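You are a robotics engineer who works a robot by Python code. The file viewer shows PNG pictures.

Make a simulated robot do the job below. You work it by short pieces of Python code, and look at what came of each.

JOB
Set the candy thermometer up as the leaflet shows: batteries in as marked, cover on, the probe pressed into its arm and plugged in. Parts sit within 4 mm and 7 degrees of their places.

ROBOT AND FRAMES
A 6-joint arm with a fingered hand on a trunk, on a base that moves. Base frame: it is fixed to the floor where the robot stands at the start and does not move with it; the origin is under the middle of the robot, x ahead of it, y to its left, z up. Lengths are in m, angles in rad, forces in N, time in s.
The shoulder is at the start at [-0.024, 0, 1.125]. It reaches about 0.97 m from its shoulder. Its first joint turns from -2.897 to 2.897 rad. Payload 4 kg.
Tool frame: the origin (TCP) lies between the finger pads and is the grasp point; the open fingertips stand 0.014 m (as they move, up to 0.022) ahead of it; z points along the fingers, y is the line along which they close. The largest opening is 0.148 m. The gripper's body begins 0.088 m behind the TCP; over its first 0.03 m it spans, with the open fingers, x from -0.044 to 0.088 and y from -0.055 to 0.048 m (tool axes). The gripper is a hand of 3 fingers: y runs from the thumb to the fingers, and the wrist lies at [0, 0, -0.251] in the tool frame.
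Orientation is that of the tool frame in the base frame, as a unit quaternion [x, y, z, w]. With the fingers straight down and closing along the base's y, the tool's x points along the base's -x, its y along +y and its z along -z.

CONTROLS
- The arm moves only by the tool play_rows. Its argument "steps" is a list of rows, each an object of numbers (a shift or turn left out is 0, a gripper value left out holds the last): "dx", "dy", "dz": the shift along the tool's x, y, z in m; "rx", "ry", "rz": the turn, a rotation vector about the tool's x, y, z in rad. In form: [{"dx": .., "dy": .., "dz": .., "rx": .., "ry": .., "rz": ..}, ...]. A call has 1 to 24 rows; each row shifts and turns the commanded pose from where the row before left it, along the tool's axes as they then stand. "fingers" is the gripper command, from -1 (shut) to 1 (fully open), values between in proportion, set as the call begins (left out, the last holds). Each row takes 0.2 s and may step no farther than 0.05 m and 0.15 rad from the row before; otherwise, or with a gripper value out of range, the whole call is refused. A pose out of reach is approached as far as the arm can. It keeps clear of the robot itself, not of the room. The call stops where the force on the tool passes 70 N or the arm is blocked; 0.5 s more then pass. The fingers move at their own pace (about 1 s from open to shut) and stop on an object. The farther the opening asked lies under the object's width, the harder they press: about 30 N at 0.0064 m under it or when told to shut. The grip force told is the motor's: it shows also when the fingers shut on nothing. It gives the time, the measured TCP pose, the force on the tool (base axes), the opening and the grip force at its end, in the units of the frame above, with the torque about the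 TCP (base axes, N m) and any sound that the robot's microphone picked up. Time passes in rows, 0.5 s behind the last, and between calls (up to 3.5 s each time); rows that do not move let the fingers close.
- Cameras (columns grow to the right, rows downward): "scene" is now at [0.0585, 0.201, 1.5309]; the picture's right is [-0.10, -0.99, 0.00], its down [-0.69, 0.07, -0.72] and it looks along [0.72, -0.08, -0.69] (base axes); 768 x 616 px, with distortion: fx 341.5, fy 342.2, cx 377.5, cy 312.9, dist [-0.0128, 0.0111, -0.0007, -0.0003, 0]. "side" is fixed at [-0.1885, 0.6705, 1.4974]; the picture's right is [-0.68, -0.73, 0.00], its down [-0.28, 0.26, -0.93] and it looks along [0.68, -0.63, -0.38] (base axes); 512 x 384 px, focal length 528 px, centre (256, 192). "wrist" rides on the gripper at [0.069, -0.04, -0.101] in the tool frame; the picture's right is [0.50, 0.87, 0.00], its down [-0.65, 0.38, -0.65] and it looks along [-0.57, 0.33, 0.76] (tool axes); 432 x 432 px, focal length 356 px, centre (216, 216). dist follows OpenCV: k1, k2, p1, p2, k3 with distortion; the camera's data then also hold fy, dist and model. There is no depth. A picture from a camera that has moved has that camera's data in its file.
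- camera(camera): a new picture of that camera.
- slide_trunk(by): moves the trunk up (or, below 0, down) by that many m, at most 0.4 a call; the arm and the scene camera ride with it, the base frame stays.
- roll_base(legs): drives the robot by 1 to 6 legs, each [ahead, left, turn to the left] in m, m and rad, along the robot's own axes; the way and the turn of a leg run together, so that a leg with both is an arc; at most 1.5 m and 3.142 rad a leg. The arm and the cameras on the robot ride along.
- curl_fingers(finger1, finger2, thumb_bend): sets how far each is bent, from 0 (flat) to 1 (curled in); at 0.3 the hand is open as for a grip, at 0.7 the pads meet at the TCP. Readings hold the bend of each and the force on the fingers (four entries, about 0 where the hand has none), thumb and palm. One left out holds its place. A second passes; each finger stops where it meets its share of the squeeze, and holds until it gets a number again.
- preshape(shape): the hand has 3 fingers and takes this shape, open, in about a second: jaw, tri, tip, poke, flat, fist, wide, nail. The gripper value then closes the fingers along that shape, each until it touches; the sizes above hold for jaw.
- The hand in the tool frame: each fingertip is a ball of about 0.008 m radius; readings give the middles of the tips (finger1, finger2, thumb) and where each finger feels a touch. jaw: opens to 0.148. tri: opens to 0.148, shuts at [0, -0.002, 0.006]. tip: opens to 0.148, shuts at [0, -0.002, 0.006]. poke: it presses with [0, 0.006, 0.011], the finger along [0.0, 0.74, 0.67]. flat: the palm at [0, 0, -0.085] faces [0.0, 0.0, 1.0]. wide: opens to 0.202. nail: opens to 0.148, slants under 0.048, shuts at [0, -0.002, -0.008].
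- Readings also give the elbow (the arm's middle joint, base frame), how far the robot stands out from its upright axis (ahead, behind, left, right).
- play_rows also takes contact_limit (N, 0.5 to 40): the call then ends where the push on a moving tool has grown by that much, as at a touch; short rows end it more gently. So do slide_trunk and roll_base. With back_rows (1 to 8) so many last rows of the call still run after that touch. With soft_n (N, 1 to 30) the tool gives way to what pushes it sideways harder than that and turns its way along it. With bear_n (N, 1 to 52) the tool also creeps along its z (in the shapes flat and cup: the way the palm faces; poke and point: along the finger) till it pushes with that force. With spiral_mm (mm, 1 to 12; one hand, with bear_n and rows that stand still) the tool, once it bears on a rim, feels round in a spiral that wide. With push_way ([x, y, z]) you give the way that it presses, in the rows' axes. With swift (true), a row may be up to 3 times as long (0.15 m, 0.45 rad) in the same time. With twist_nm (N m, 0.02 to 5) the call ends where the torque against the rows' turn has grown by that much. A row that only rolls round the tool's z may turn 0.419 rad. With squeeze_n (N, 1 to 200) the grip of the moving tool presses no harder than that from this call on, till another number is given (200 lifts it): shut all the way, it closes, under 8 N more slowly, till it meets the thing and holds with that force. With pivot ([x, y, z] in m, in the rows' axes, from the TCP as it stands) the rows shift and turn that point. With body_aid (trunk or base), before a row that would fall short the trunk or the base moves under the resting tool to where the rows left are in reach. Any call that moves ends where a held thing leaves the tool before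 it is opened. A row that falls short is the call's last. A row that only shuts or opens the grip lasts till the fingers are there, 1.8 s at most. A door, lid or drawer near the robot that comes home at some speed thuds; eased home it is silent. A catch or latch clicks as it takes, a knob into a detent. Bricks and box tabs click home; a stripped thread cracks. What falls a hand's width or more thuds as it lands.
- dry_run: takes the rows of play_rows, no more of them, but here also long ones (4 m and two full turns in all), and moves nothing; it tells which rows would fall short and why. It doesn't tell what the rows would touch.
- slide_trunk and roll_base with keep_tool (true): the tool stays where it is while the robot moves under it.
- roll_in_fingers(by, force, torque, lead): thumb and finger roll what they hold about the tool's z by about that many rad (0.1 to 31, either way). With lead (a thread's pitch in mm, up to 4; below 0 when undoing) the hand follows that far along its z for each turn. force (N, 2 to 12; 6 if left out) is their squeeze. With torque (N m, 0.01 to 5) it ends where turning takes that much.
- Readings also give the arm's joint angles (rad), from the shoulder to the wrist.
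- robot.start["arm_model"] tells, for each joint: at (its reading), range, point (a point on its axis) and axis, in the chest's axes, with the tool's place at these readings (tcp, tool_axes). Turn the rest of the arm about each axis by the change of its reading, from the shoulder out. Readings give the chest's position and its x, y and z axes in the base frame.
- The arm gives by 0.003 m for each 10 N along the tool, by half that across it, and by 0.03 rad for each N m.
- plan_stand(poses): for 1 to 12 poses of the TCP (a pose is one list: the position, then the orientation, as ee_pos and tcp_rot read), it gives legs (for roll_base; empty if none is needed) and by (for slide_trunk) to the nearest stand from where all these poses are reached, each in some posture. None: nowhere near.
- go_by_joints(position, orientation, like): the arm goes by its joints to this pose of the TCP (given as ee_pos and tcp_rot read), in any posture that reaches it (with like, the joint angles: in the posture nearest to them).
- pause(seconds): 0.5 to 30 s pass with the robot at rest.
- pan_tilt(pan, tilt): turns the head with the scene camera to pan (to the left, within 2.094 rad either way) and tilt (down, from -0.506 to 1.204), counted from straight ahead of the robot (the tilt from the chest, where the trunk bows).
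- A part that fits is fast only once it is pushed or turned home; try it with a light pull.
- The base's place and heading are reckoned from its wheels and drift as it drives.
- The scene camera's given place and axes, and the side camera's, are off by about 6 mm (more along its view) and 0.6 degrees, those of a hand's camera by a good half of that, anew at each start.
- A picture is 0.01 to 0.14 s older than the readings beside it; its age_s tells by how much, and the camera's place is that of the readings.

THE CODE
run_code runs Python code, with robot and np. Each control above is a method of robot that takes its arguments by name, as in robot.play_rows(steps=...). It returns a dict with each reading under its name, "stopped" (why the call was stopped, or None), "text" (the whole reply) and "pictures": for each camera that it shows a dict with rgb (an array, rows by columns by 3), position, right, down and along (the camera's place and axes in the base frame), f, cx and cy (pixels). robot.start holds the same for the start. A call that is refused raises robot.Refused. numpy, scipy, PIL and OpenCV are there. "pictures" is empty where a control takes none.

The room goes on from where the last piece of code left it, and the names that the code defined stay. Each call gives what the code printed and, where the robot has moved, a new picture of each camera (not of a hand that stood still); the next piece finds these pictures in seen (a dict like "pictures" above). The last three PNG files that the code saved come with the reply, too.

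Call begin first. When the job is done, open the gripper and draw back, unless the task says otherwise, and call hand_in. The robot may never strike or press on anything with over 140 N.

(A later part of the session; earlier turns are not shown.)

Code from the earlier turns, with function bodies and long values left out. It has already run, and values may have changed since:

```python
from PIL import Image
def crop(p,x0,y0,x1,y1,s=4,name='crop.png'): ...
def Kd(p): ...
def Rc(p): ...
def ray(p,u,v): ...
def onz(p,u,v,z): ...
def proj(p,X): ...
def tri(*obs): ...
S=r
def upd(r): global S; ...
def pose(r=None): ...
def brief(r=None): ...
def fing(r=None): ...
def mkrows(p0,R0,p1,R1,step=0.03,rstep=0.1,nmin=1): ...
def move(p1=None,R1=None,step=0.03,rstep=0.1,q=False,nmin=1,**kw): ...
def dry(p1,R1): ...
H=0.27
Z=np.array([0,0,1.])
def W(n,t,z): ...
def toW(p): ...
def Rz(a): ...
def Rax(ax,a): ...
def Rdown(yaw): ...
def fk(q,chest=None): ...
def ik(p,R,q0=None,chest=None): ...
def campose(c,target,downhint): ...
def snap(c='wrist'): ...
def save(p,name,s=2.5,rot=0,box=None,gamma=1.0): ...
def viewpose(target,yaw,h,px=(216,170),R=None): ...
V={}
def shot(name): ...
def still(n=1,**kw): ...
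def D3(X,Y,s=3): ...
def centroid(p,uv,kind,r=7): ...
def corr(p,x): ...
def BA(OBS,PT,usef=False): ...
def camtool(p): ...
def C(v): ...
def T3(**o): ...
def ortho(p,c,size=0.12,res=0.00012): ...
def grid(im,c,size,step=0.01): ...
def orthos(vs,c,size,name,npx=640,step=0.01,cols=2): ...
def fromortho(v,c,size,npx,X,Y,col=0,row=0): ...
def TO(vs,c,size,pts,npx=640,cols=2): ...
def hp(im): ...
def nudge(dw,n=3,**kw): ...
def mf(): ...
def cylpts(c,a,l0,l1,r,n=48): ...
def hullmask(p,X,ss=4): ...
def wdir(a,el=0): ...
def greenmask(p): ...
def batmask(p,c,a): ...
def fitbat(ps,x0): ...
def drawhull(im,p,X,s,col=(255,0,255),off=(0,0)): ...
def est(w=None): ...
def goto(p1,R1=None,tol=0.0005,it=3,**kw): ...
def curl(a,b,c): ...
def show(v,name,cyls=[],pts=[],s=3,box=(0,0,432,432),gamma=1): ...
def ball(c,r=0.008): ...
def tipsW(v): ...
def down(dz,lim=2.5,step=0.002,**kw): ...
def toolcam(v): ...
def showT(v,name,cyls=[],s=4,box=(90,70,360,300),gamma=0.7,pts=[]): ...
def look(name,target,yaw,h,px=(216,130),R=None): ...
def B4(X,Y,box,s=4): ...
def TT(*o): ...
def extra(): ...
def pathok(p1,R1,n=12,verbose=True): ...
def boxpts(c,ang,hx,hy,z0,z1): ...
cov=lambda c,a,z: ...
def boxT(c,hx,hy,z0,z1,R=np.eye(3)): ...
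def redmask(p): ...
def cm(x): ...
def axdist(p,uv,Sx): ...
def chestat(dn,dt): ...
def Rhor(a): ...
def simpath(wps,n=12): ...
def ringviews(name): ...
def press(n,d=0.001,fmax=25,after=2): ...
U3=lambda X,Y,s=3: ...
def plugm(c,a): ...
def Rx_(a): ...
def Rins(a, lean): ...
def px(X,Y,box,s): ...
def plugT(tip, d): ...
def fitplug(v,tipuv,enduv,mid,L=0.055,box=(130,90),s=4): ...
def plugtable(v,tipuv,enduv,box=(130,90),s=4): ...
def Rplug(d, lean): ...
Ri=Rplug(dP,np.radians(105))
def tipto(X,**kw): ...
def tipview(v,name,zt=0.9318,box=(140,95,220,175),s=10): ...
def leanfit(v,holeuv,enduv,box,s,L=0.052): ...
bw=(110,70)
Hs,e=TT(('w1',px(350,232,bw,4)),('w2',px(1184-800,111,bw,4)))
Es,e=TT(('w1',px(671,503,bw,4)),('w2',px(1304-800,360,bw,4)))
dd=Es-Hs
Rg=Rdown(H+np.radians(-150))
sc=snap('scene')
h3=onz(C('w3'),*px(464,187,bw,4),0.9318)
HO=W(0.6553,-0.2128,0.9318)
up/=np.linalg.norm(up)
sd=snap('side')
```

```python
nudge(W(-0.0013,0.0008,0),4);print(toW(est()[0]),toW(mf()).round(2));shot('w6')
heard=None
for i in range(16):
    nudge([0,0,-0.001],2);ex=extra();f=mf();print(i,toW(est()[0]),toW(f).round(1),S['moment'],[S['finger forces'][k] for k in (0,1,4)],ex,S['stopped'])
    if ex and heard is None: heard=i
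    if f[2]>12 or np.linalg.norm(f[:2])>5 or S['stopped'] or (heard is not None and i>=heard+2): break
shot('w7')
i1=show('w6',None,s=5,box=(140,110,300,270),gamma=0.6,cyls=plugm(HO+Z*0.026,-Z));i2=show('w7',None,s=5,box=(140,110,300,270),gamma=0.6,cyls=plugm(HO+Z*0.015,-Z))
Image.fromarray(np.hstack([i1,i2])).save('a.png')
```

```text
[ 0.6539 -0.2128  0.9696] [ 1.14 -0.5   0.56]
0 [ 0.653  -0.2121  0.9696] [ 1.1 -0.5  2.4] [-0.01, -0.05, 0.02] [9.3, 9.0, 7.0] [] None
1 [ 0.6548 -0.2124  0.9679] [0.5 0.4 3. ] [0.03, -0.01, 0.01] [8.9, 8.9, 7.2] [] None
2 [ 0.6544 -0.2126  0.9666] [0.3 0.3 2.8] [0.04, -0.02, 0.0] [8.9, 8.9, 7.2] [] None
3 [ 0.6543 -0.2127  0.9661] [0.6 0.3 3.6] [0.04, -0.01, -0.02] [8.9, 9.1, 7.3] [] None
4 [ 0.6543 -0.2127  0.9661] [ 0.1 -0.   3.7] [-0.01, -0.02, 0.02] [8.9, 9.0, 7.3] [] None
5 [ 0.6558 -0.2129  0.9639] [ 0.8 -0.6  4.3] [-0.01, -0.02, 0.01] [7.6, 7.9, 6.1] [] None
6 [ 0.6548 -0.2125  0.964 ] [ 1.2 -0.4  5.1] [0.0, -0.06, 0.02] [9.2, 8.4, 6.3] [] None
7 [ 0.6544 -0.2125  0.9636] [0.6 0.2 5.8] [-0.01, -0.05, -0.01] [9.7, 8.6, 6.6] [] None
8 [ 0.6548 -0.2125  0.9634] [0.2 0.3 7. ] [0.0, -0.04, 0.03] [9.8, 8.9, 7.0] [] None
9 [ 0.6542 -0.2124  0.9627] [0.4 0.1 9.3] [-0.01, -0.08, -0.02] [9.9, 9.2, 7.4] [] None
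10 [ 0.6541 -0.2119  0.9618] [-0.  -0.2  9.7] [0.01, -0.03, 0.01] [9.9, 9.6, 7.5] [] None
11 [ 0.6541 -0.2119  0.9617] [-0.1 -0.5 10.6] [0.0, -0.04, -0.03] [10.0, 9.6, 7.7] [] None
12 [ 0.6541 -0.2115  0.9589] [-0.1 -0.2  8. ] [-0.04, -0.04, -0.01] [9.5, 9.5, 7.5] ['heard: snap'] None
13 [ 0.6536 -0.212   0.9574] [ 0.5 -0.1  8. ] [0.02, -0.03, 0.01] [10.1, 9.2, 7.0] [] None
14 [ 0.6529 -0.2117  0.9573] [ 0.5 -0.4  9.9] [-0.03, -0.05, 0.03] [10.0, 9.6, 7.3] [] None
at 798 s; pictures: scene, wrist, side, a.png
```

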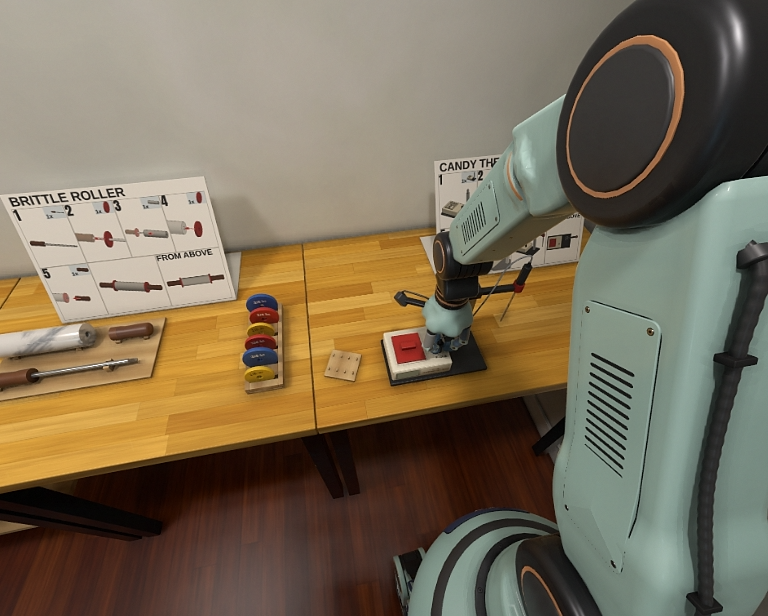

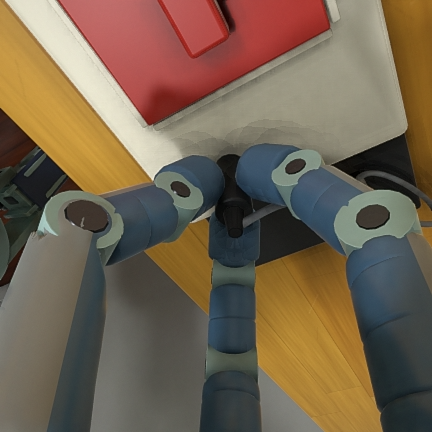

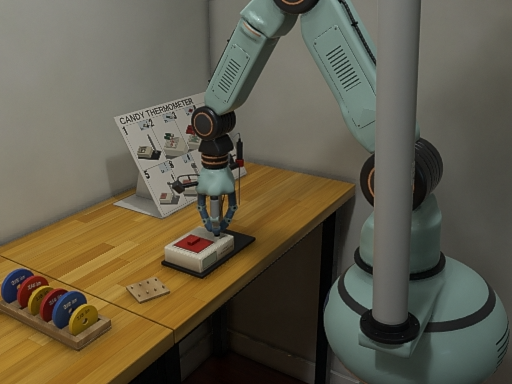

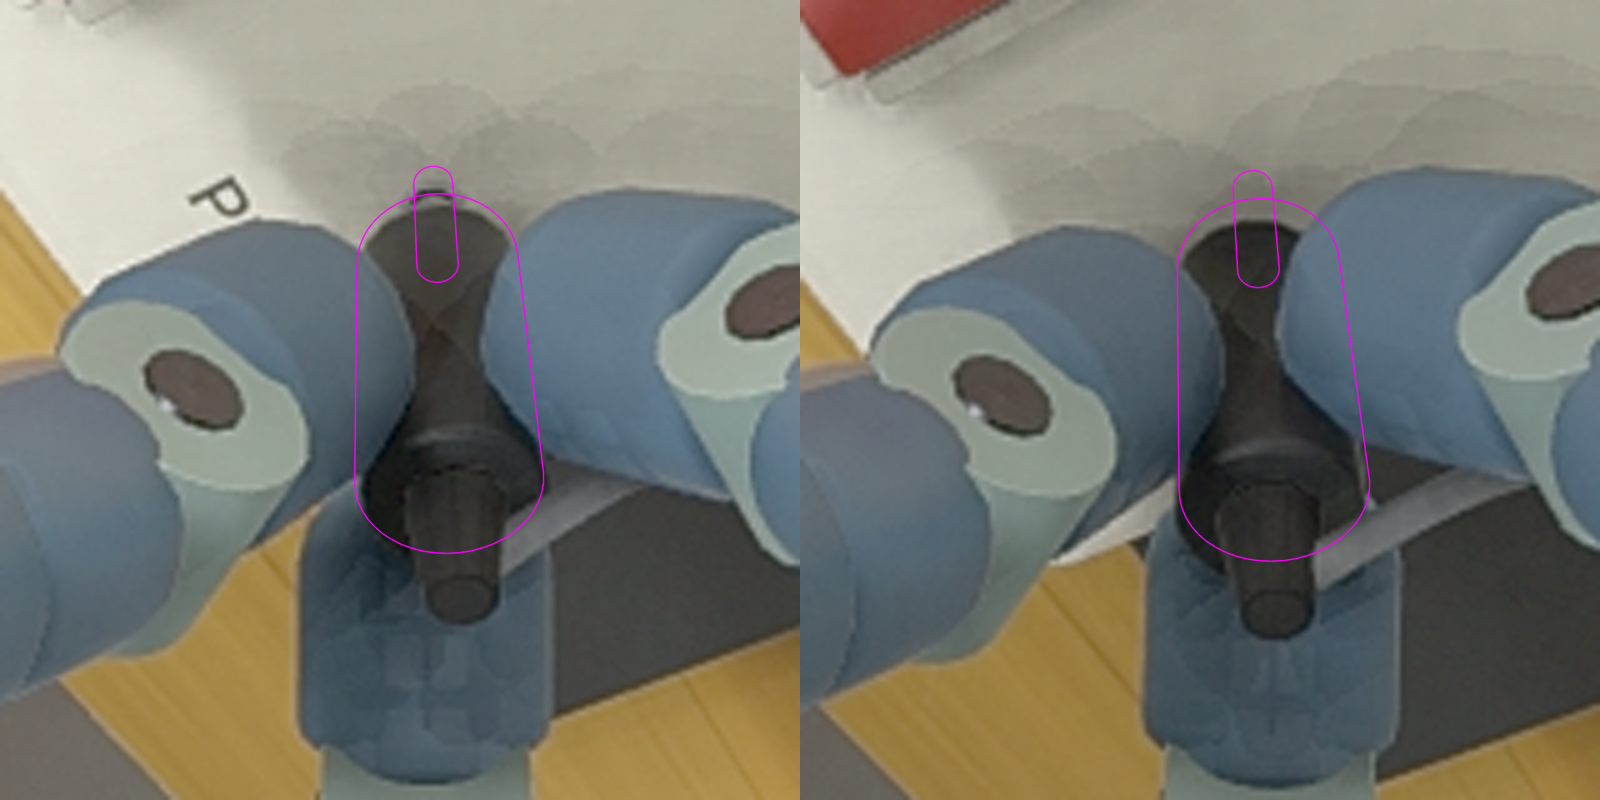

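```python
for i in range(2):
    nudge([0,0,-0.001],2);f=mf();print(i,toW(est()[0]),toW(f).round(1),extra(),S['stopped'])
    if f[2]>12: break
for i in range(6):
    nudge([0,0,0.001],2);f=mf();print('up',toW(est()[0]),toW(f).round(1),extra())
    if f[2]<2.5: break
curl(0.66,0.66,0.66);curl(0.58,0.58,0.58);still(3);fing();print(mf());shot('x0')
down(-0.06,lim=3,step=0.004);shot('x1')
i1=show('x0',None,s=5,box=(140,110,300,270),gamma=0.6,cyls=plugm(HO+Z*0.015,-Z));i2=show('x1',None,s=5,box=(140,40,300,200),gamma=0.6,cyls=plugm(HO+Z*0.015,-Z))
Image.fromarray(np.hstack([i1,i2])).save('a.png')
```

```text
0 [ 0.6528 -0.2117  0.9572] [ 0.4 -0.6 10.7] [] None
1 [ 0.6538 -0.2109  0.9563] [-0.2  0.1 12.8] [] None
up [ 0.6537 -0.2108  0.9564] [ 0.2 -0.6 11.6] []
up [ 0.6538 -0.2109  0.9569] [ 0.5 -0.7  6.2] []
up [ 0.6532 -0.2114  0.9571] [-0.9  0.1  5.5] []
up [ 0.6533 -0.2114  0.9573] [ 0.9 -0.2  3.1] []
up [ 0.6533 -0.2114  0.9573] [ 0.6 -0.6  3.5] []
up [ 0.6534 -0.2116  0.9574] [-0.9 -0.5  0.3] []
bend [0.65, 0.67, 0.66] ff [0.4, 3.6, 0.0, 0.0, 0.1, 0.0] tips [[0.0141, 0.0082, 0.006], [-0.0087, 0.0104, 0.0063], [0.0001, -0.0146, 0.0059]]
w 0.0119 g 2.1 [-1.0, -3.2, 0.2] None
bend [0.57, 0.57, 0.57] ff [0.0, 0.1, 0.0, 0.1, 0.0, 0.1] tips [[0.0271, 0.0161, 0.0063], [-0.0268, 0.0154, 0.0059], [0.0004, -0.0329, 0.0058]]
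w 0.0399 g 0.1 [0.0, 0.4, 0.6] None
bend [0.57, 0.57, 0.57] ff [0.0, 0.0, 0.0, 0.0, 0.0, 0.0] tips [[0.0271, 0.0161, 0.0063], [-0.0276, 0.0165, 0.0061], [0.0004, -0.0329, 0.0058]]
[-0.08  0.03 -0.17]
down -> [ 0.6539 -0.2125  1.0174] F [-0.06  0.04 -0.01] M [0.01, -0.02, 0.0] stop None []
at 811 s; pictures: scene, wrist, side, a.png
```

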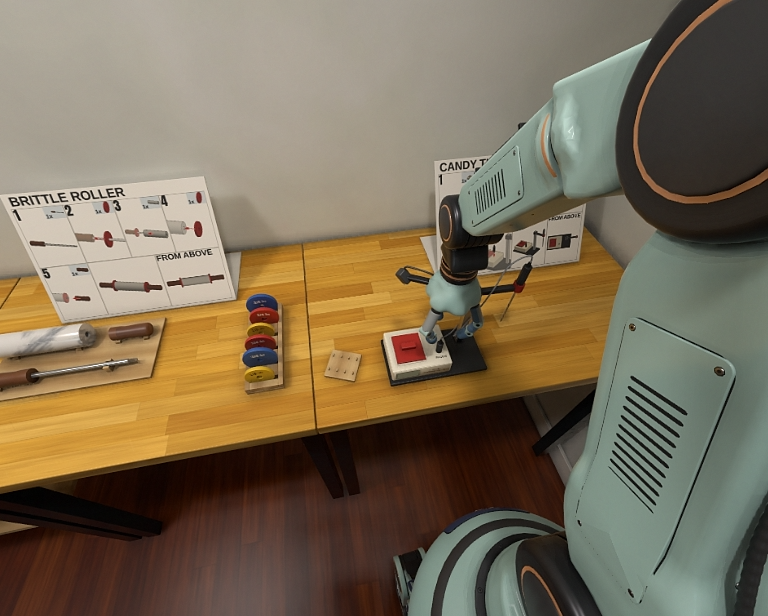

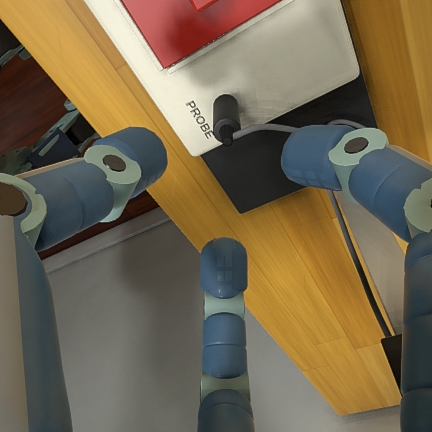

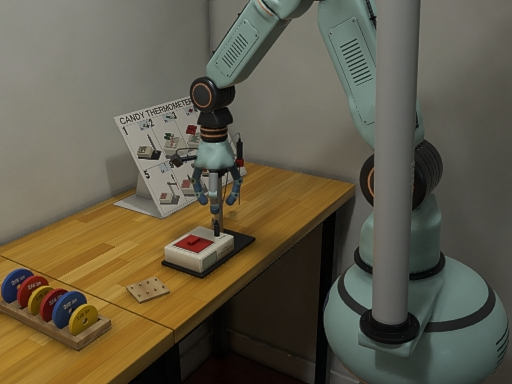

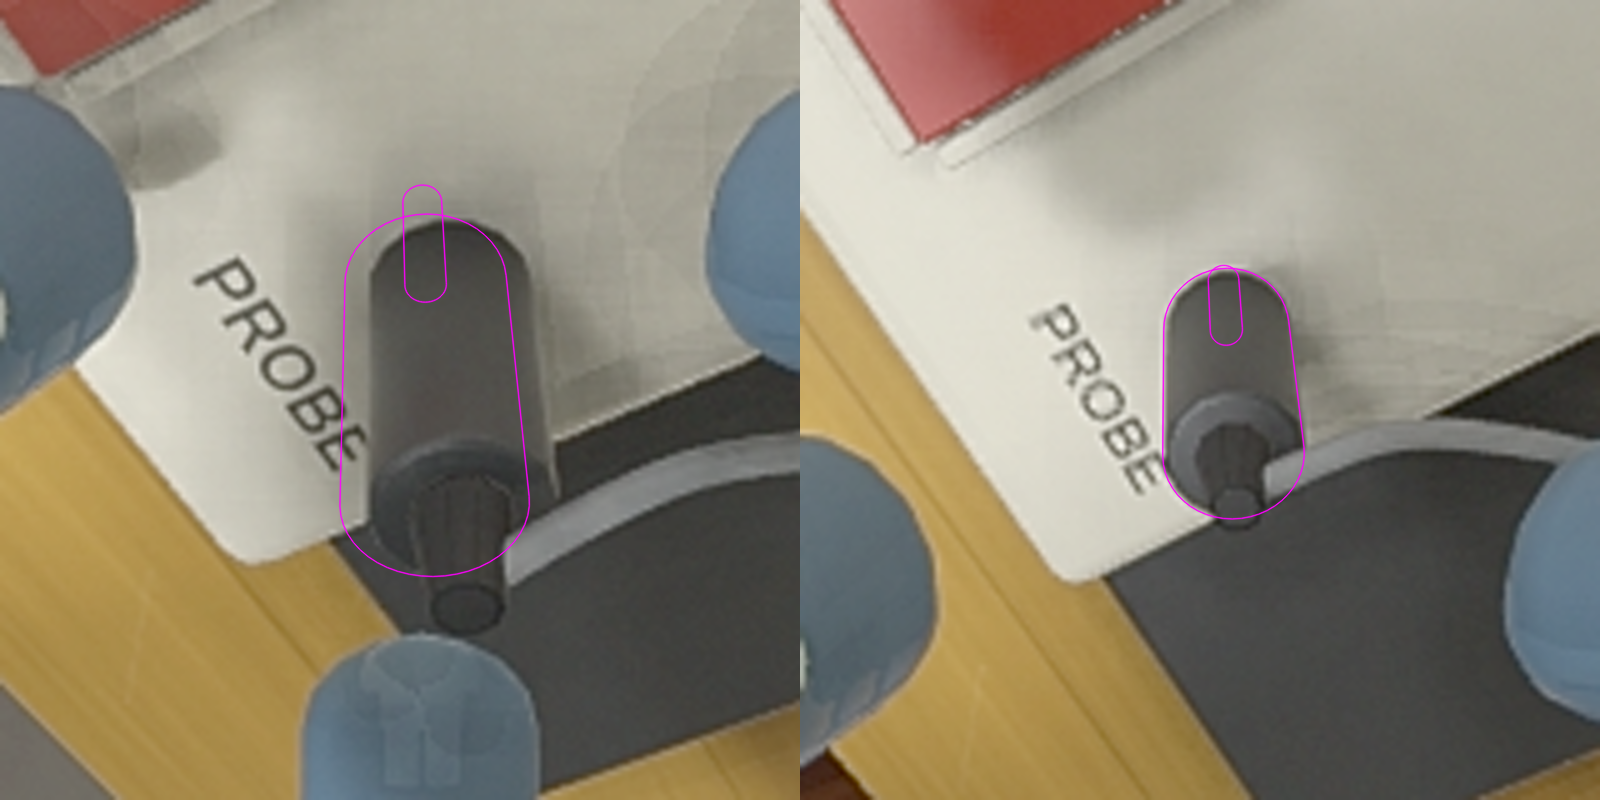

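```python
move(W(0.66,-0.17,1.03),Rg,q=True,step=0.01,contact_limit=6);print(S['stopped'])
pl=W(0.665,-0.155,1.0)
simpath([(W(0.665,-0.16,1.03),Ri),(pl,Ri)])
move(W(0.665,-0.16,1.03),Ri,q=True,step=0.01,rstep=0.07);print(S['stopped'])
move(pl,Ri,q=True,step=0.01,contact_limit=5);still(3);shot('y0')
c=C('y0');uv=proj(c,HO+Z*0.015)[0];print(uv)
b=(int(uv[0])-70,int(uv[1])-70,int(uv[0])+70,int(uv[1])+70)
show('y0','a.png',s=6,box=b,gamma=0.6,cyls=plugm(HO+Z*0.015,-Z)[:1]);print(b)
```

```text
None
worst 0.0 maxdq 0.15 min|q6| 0.71 q [-0.5   0.43  0.    2.06 -0.92  1.04  2.6 ] elbow [ 0.43 -0.11  1.48] wrist [0.62 0.01 1.21]
worst 0.0 maxdq 0.01 min|q6| 1.01 q [-0.5   0.5   0.    2.06 -0.95  1.01  2.67] elbow [ 0.45 -0.1   1.46] wrist [0.62 0.01 1.18]
None
[204.8872 151.0088]
(134, 81, 274, 221)
at 818 s; pictures: scene, wrist, side, a.png
```

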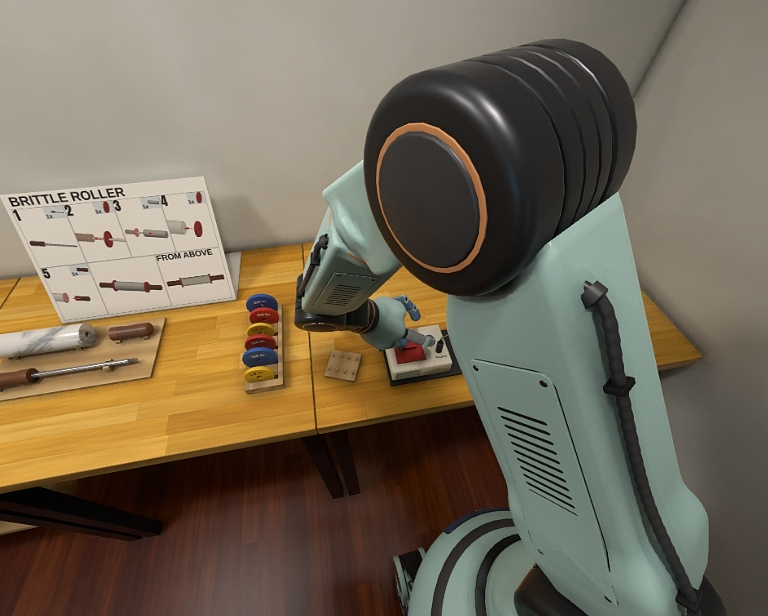

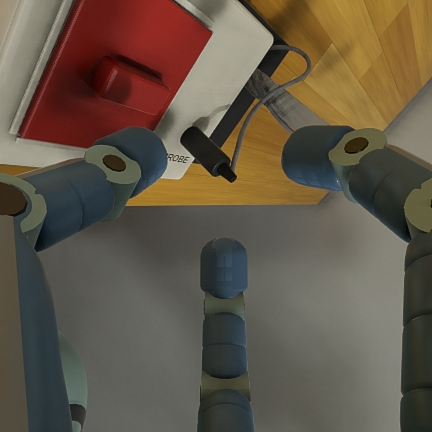

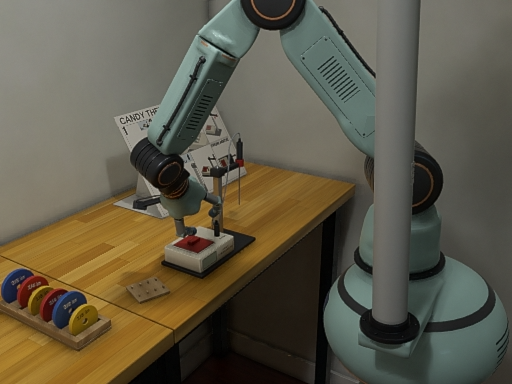

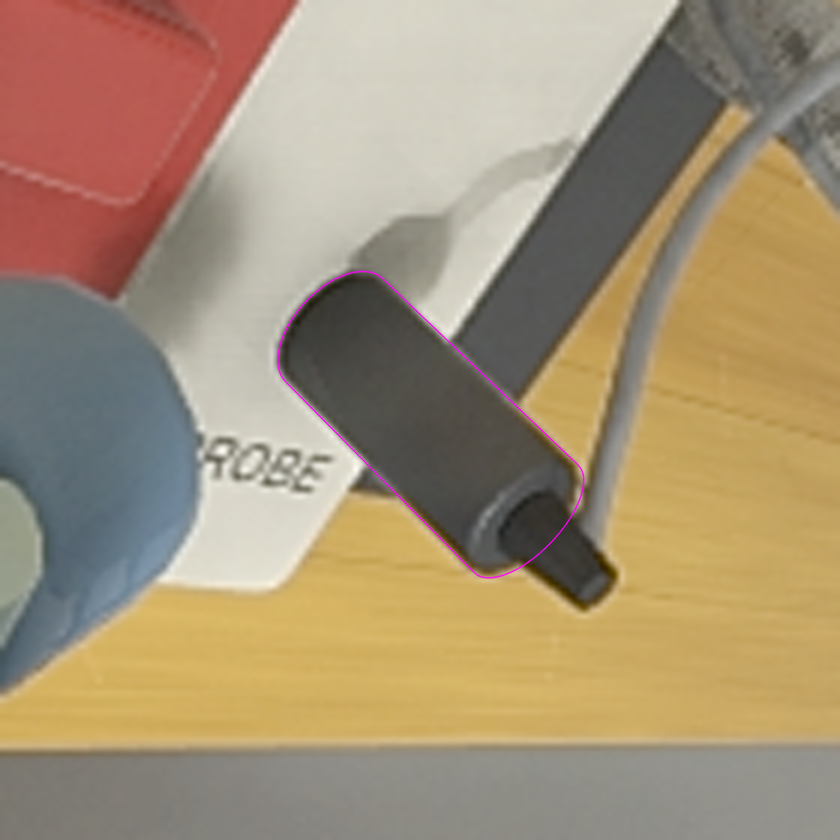

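```python
move(W(0.70,-0.13,1.06),Ri,q=True,step=0.015);print(S['stopped'])
move(W(0.78,-0.17,1.10),Ri,q=True,step=0.015);print(S['stopped']);still(3);shot('y1')
save(V['y1'],'a.png',s=2.2,gamma=0.7)
simpath([(W(0.76,-0.10,1.12),Rg),(W(0.74,-0.08,1.12),Rdown(H-1.2))])
move(W(0.76,-0.10,1.12),Rg,q=True,step=0.02);move(W(0.74,-0.06,1.12),Rdown(H-1.2),q=True,step=0.02);still(2);shot('y2')
sd=snap('side');crop(sd,140,120,280,290,s=6,name='c.png')
save(V['y2'],'b.png',s=2.2,gamma=0.8);print([k for k in V if 'leaf' in k.lower() or k.startswith('L')])
```

```text
None
None
worst 0.0 maxdq 0.09 min|q6| 1.06 q [-0.19  0.4   0.    1.55 -0.02  1.13  1.25] elbow [ 0.44 -0.16  1.48] wrist [ 0.76 -0.1   1.37]
worst 0.0 maxdq 0.11 min|q6| 1.1 q [-0.24  0.36  0.    1.61 -0.02  1.1  -0.12] elbow [ 0.42 -0.16  1.49] wrist [ 0.74 -0.08  1.37]
[]
at 828 s; pictures: scene, wrist, side, a.png, c.png, b.png
```

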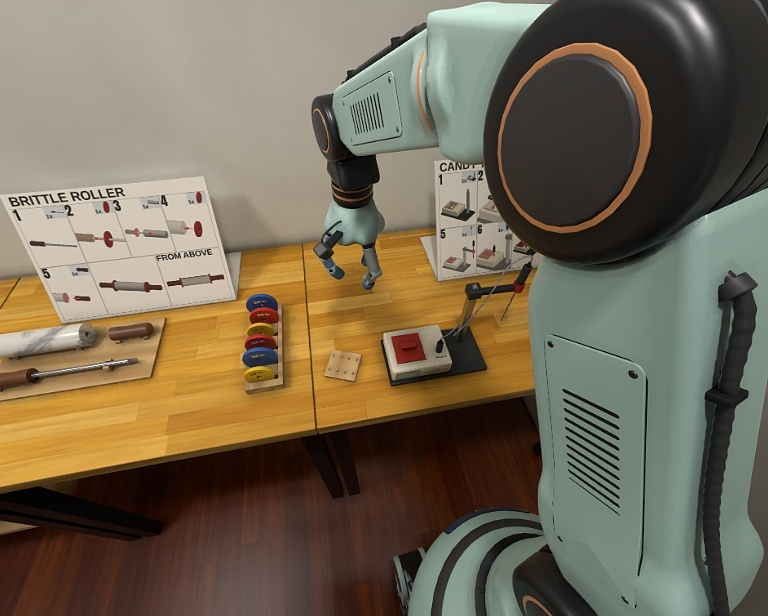

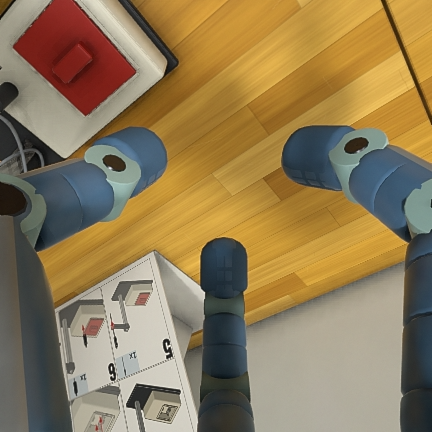

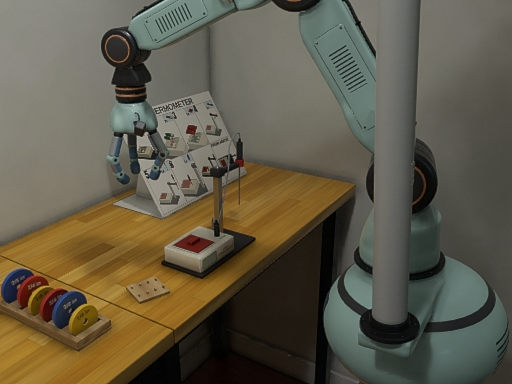

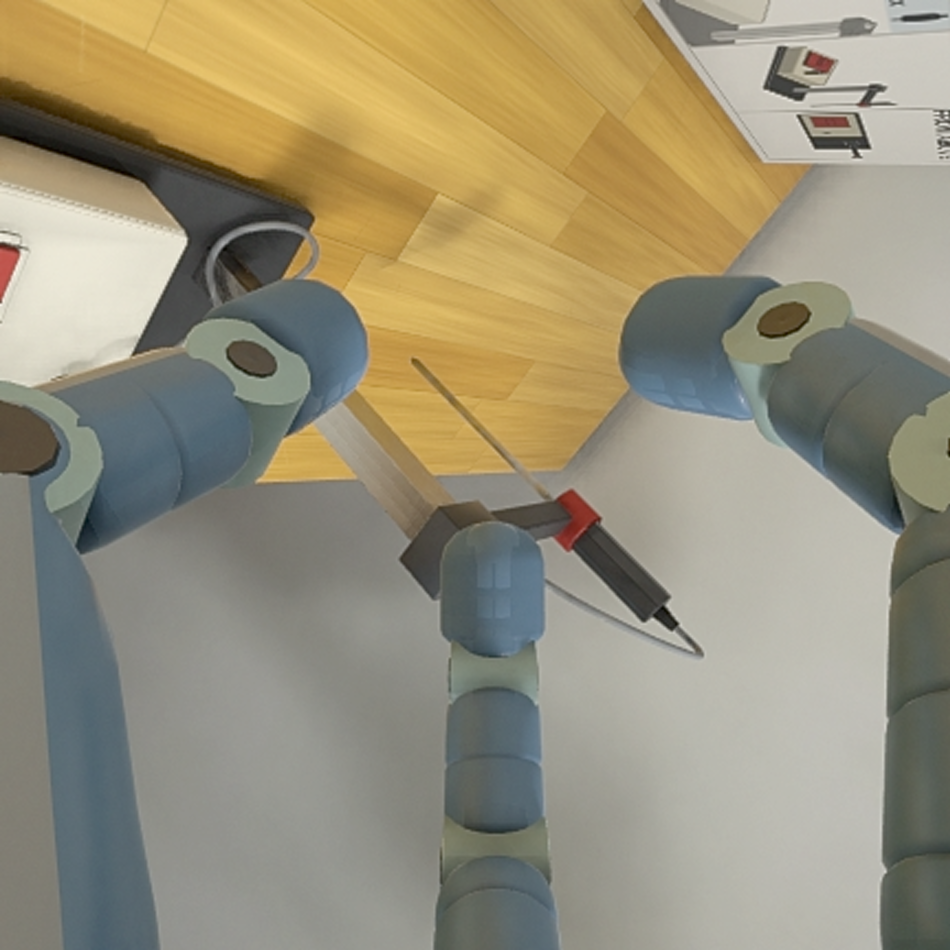

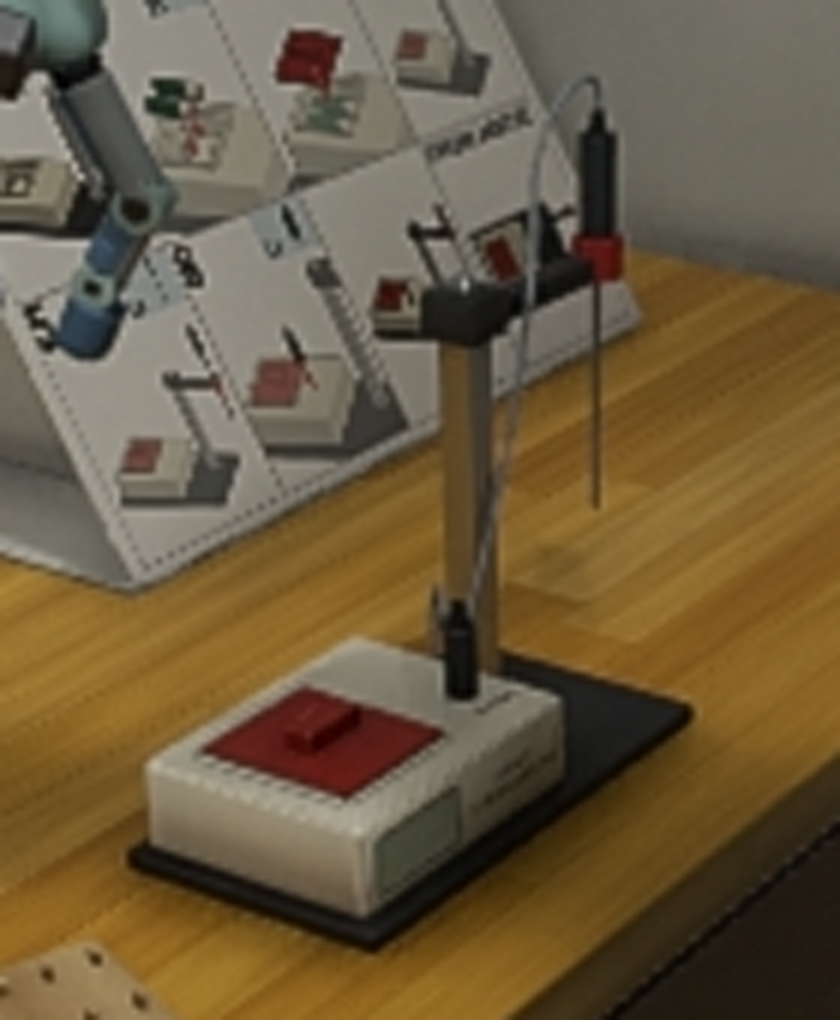

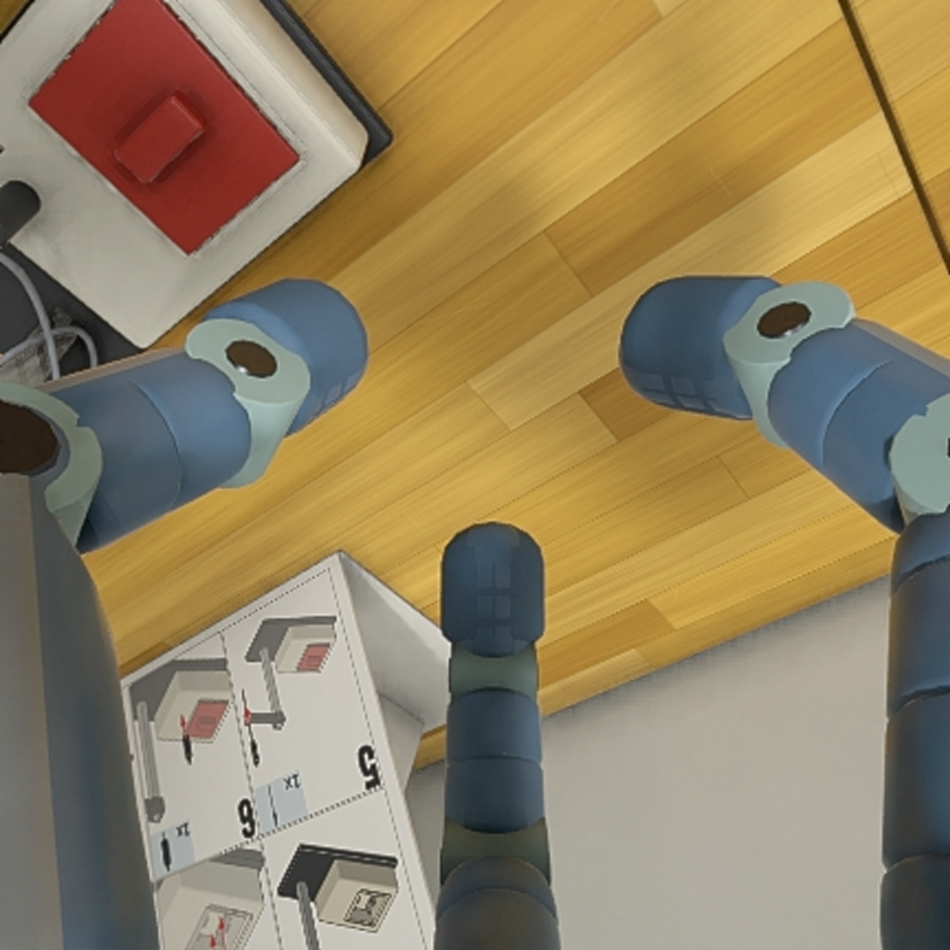

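```python
tg=(0.692,-0.33,1.06)
p1,R1=viewpose(W(*tg),H+np.radians(-125),0.25,(216,110),None)
print(toW(p1),[toW(R1[:,i]).round(2) for i in range(3)]);simpath([(p1,R1)])
show('y1','a.png',s=4,box=(150,130,350,330),gamma=0.7,pts=[W(0.691,-0.376,1.067),W(0.69,-0.376,1.125),W(0.691,-0.376,0.94),W(0.694,-0.28,1.05)])
```

```text
[ 0.6942 -0.3074  1.1871] [array([0.57, 0.82, 0.  ]), array([ 0.82, -0.57,  0.  ]), array([ 0.,  0., -1.])]
worst 0.0 maxdq 0.05 min|q6| 1.11 q [0.24 0.19 0.   1.66 0.02 1.22 0.36] elbow [ 0.37 -0.22  1.52] wrist [ 0.69 -0.31  1.44]
at 828 s; pictures: a.png
```

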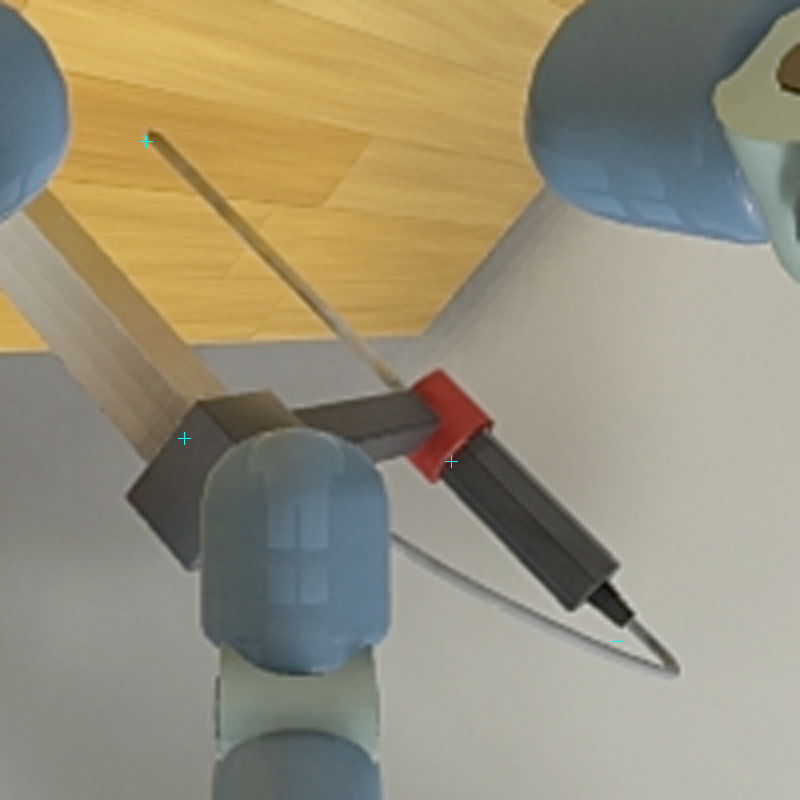

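```python
p1,R1=viewpose(W(0.685,-0.30,1.03),H+np.radians(-125),0.31,(216,100),None);print(toW(p1))
move(W(0.74,-0.08,1.21),R1,q=True,step=0.02);move(p1,R1,q=True,step=0.02);print(S['stopped']);still(3);shot('y3')
save(V['y3'],'a.png',s=3,box=(60,0,400,260),gamma=0.8)
p2,R2_=viewpose(W(0.95,-0.62,0.95),H+np.radians(-55),0.40,(216,100),None);print(toW(p2));simpath([(p2,R2_)])
```

```text
[ 0.6887 -0.2601  1.215 ]
None
[ 0.8822 -0.5882  1.218 ]
worst 0.0556 maxdq 0.37 min|q6| 1.31 q [ 0.56  1.01  0.    0.21  0.04  1.64 -1.16] elbow [ 0.53 -0.38  1.31] wrist [ 0.81 -0.54  1.45]
at 834 s; pictures: scene, wrist, side, a.png
```

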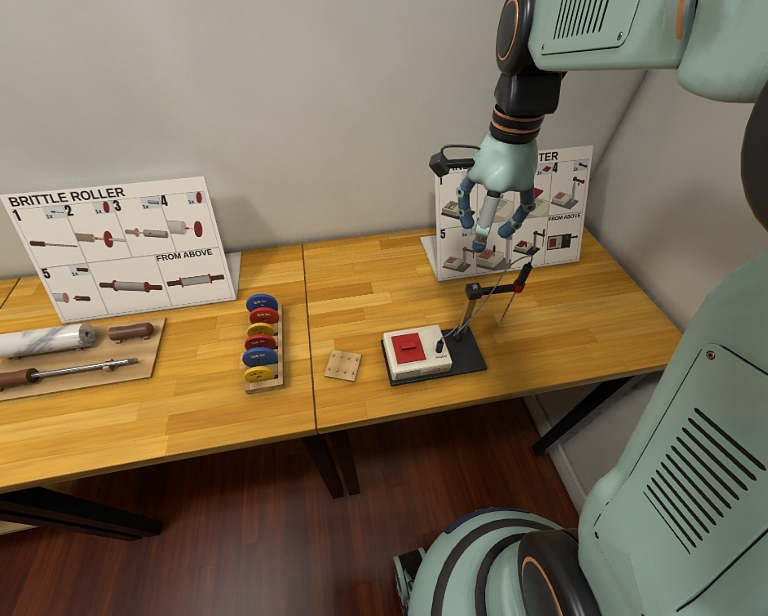

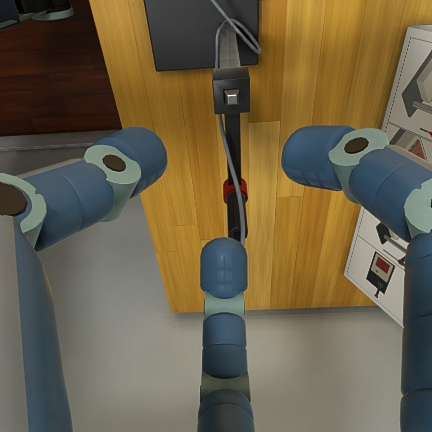

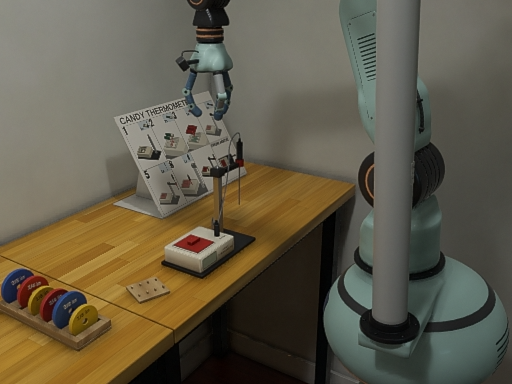

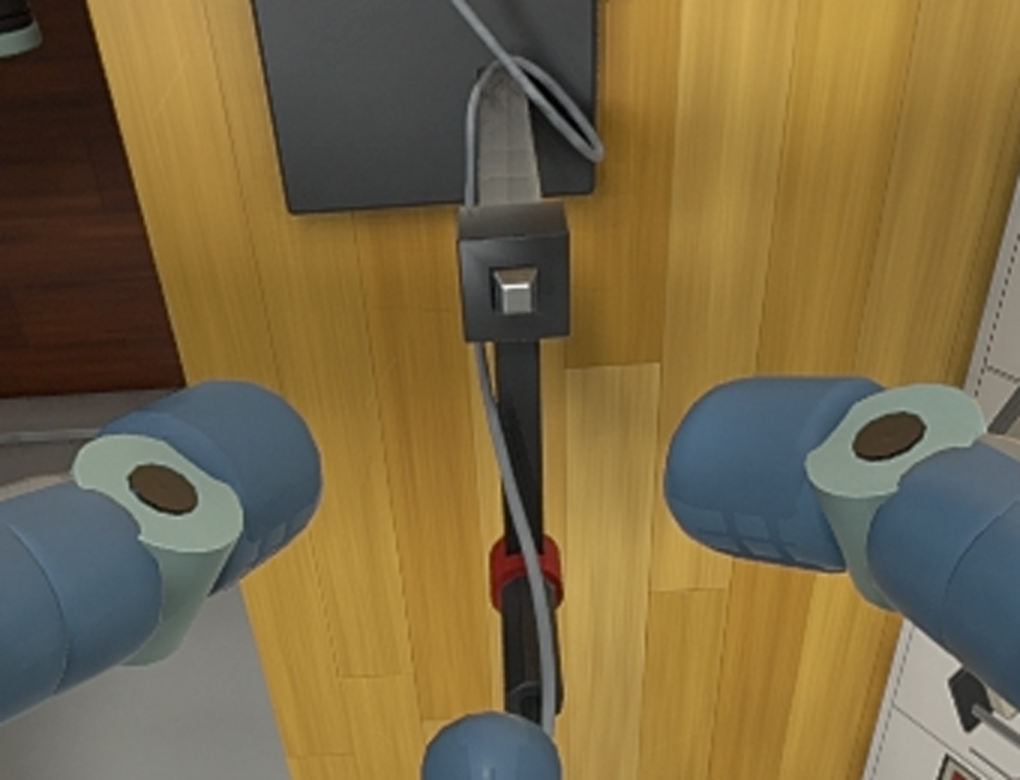

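```python
move(W(0.74,-0.02,1.20),R1,q=True,step=0.02);print(S['stopped'])
still(6,fingers=1);fing();print(mf())
sc=snap('scene');crop(sc,370,130,610,400,s=4,name='a.png')
```

```text
None
bend [0.3, 0.3, 0.3] ff [0.1, 0.1, 0.1, 0.0, 0.0, 0.1] tips [[0.0712, 0.0405, 0.006], [-0.0708, 0.0413, 0.0063], [0.0001, -0.0811, 0.0059]]
[-0.16 -0.12  0.17]
at 839 s; pictures: scene, wrist, side, a.png
```

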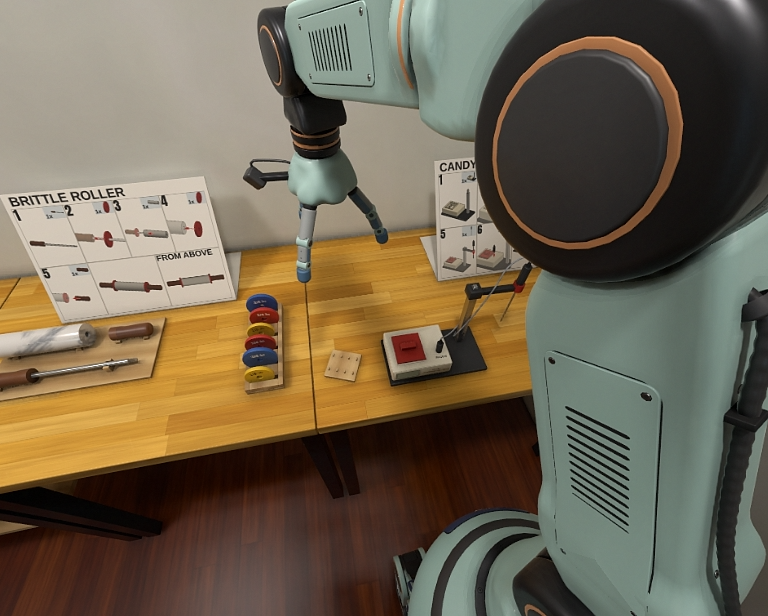

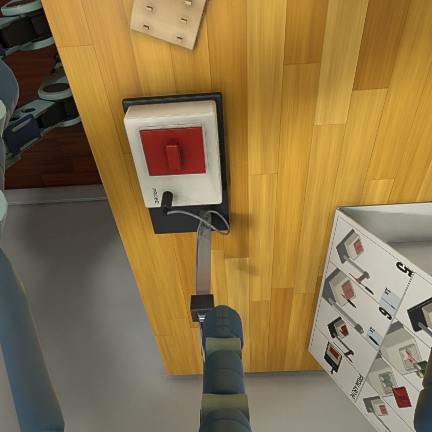

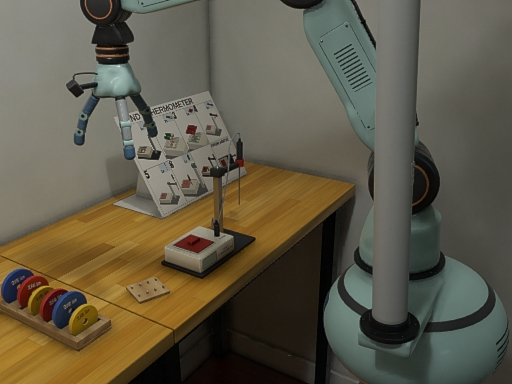

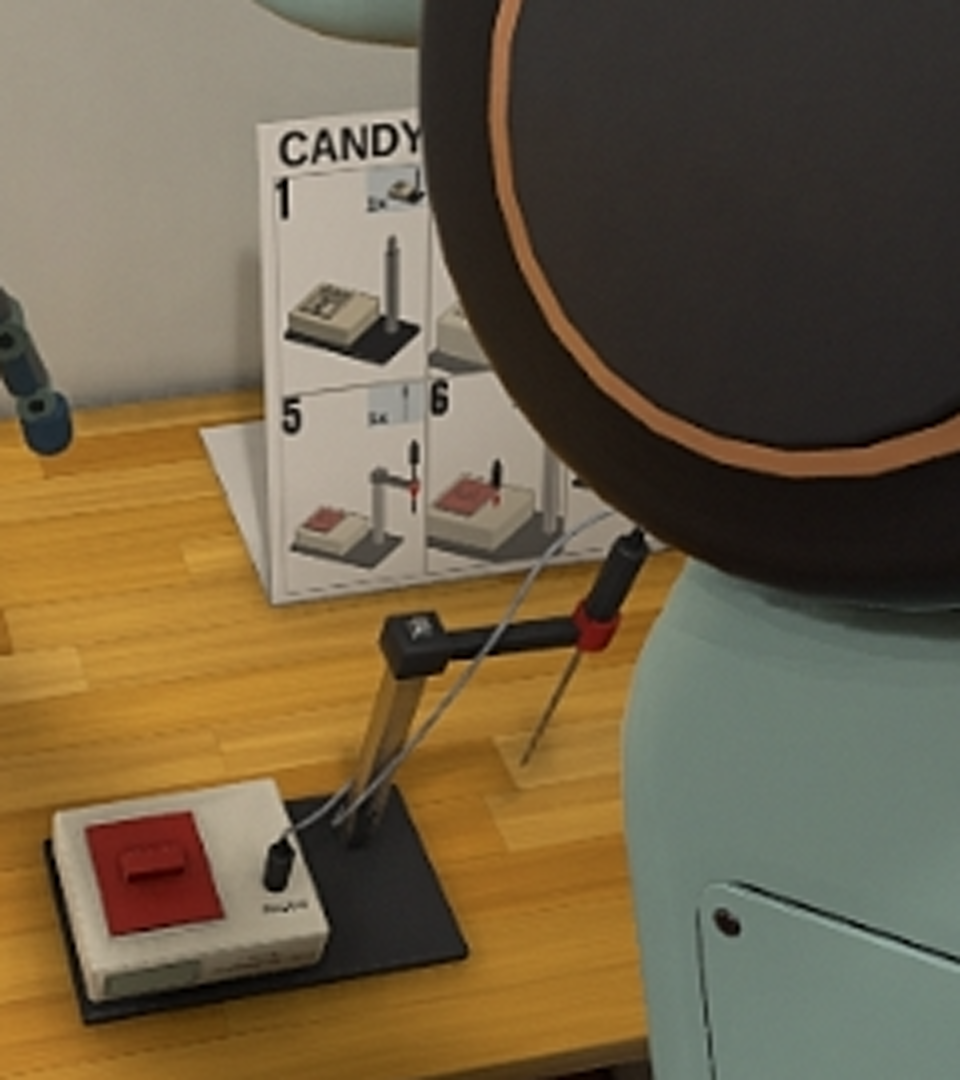

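Request:
hand_in()

```text
Handed in.
```

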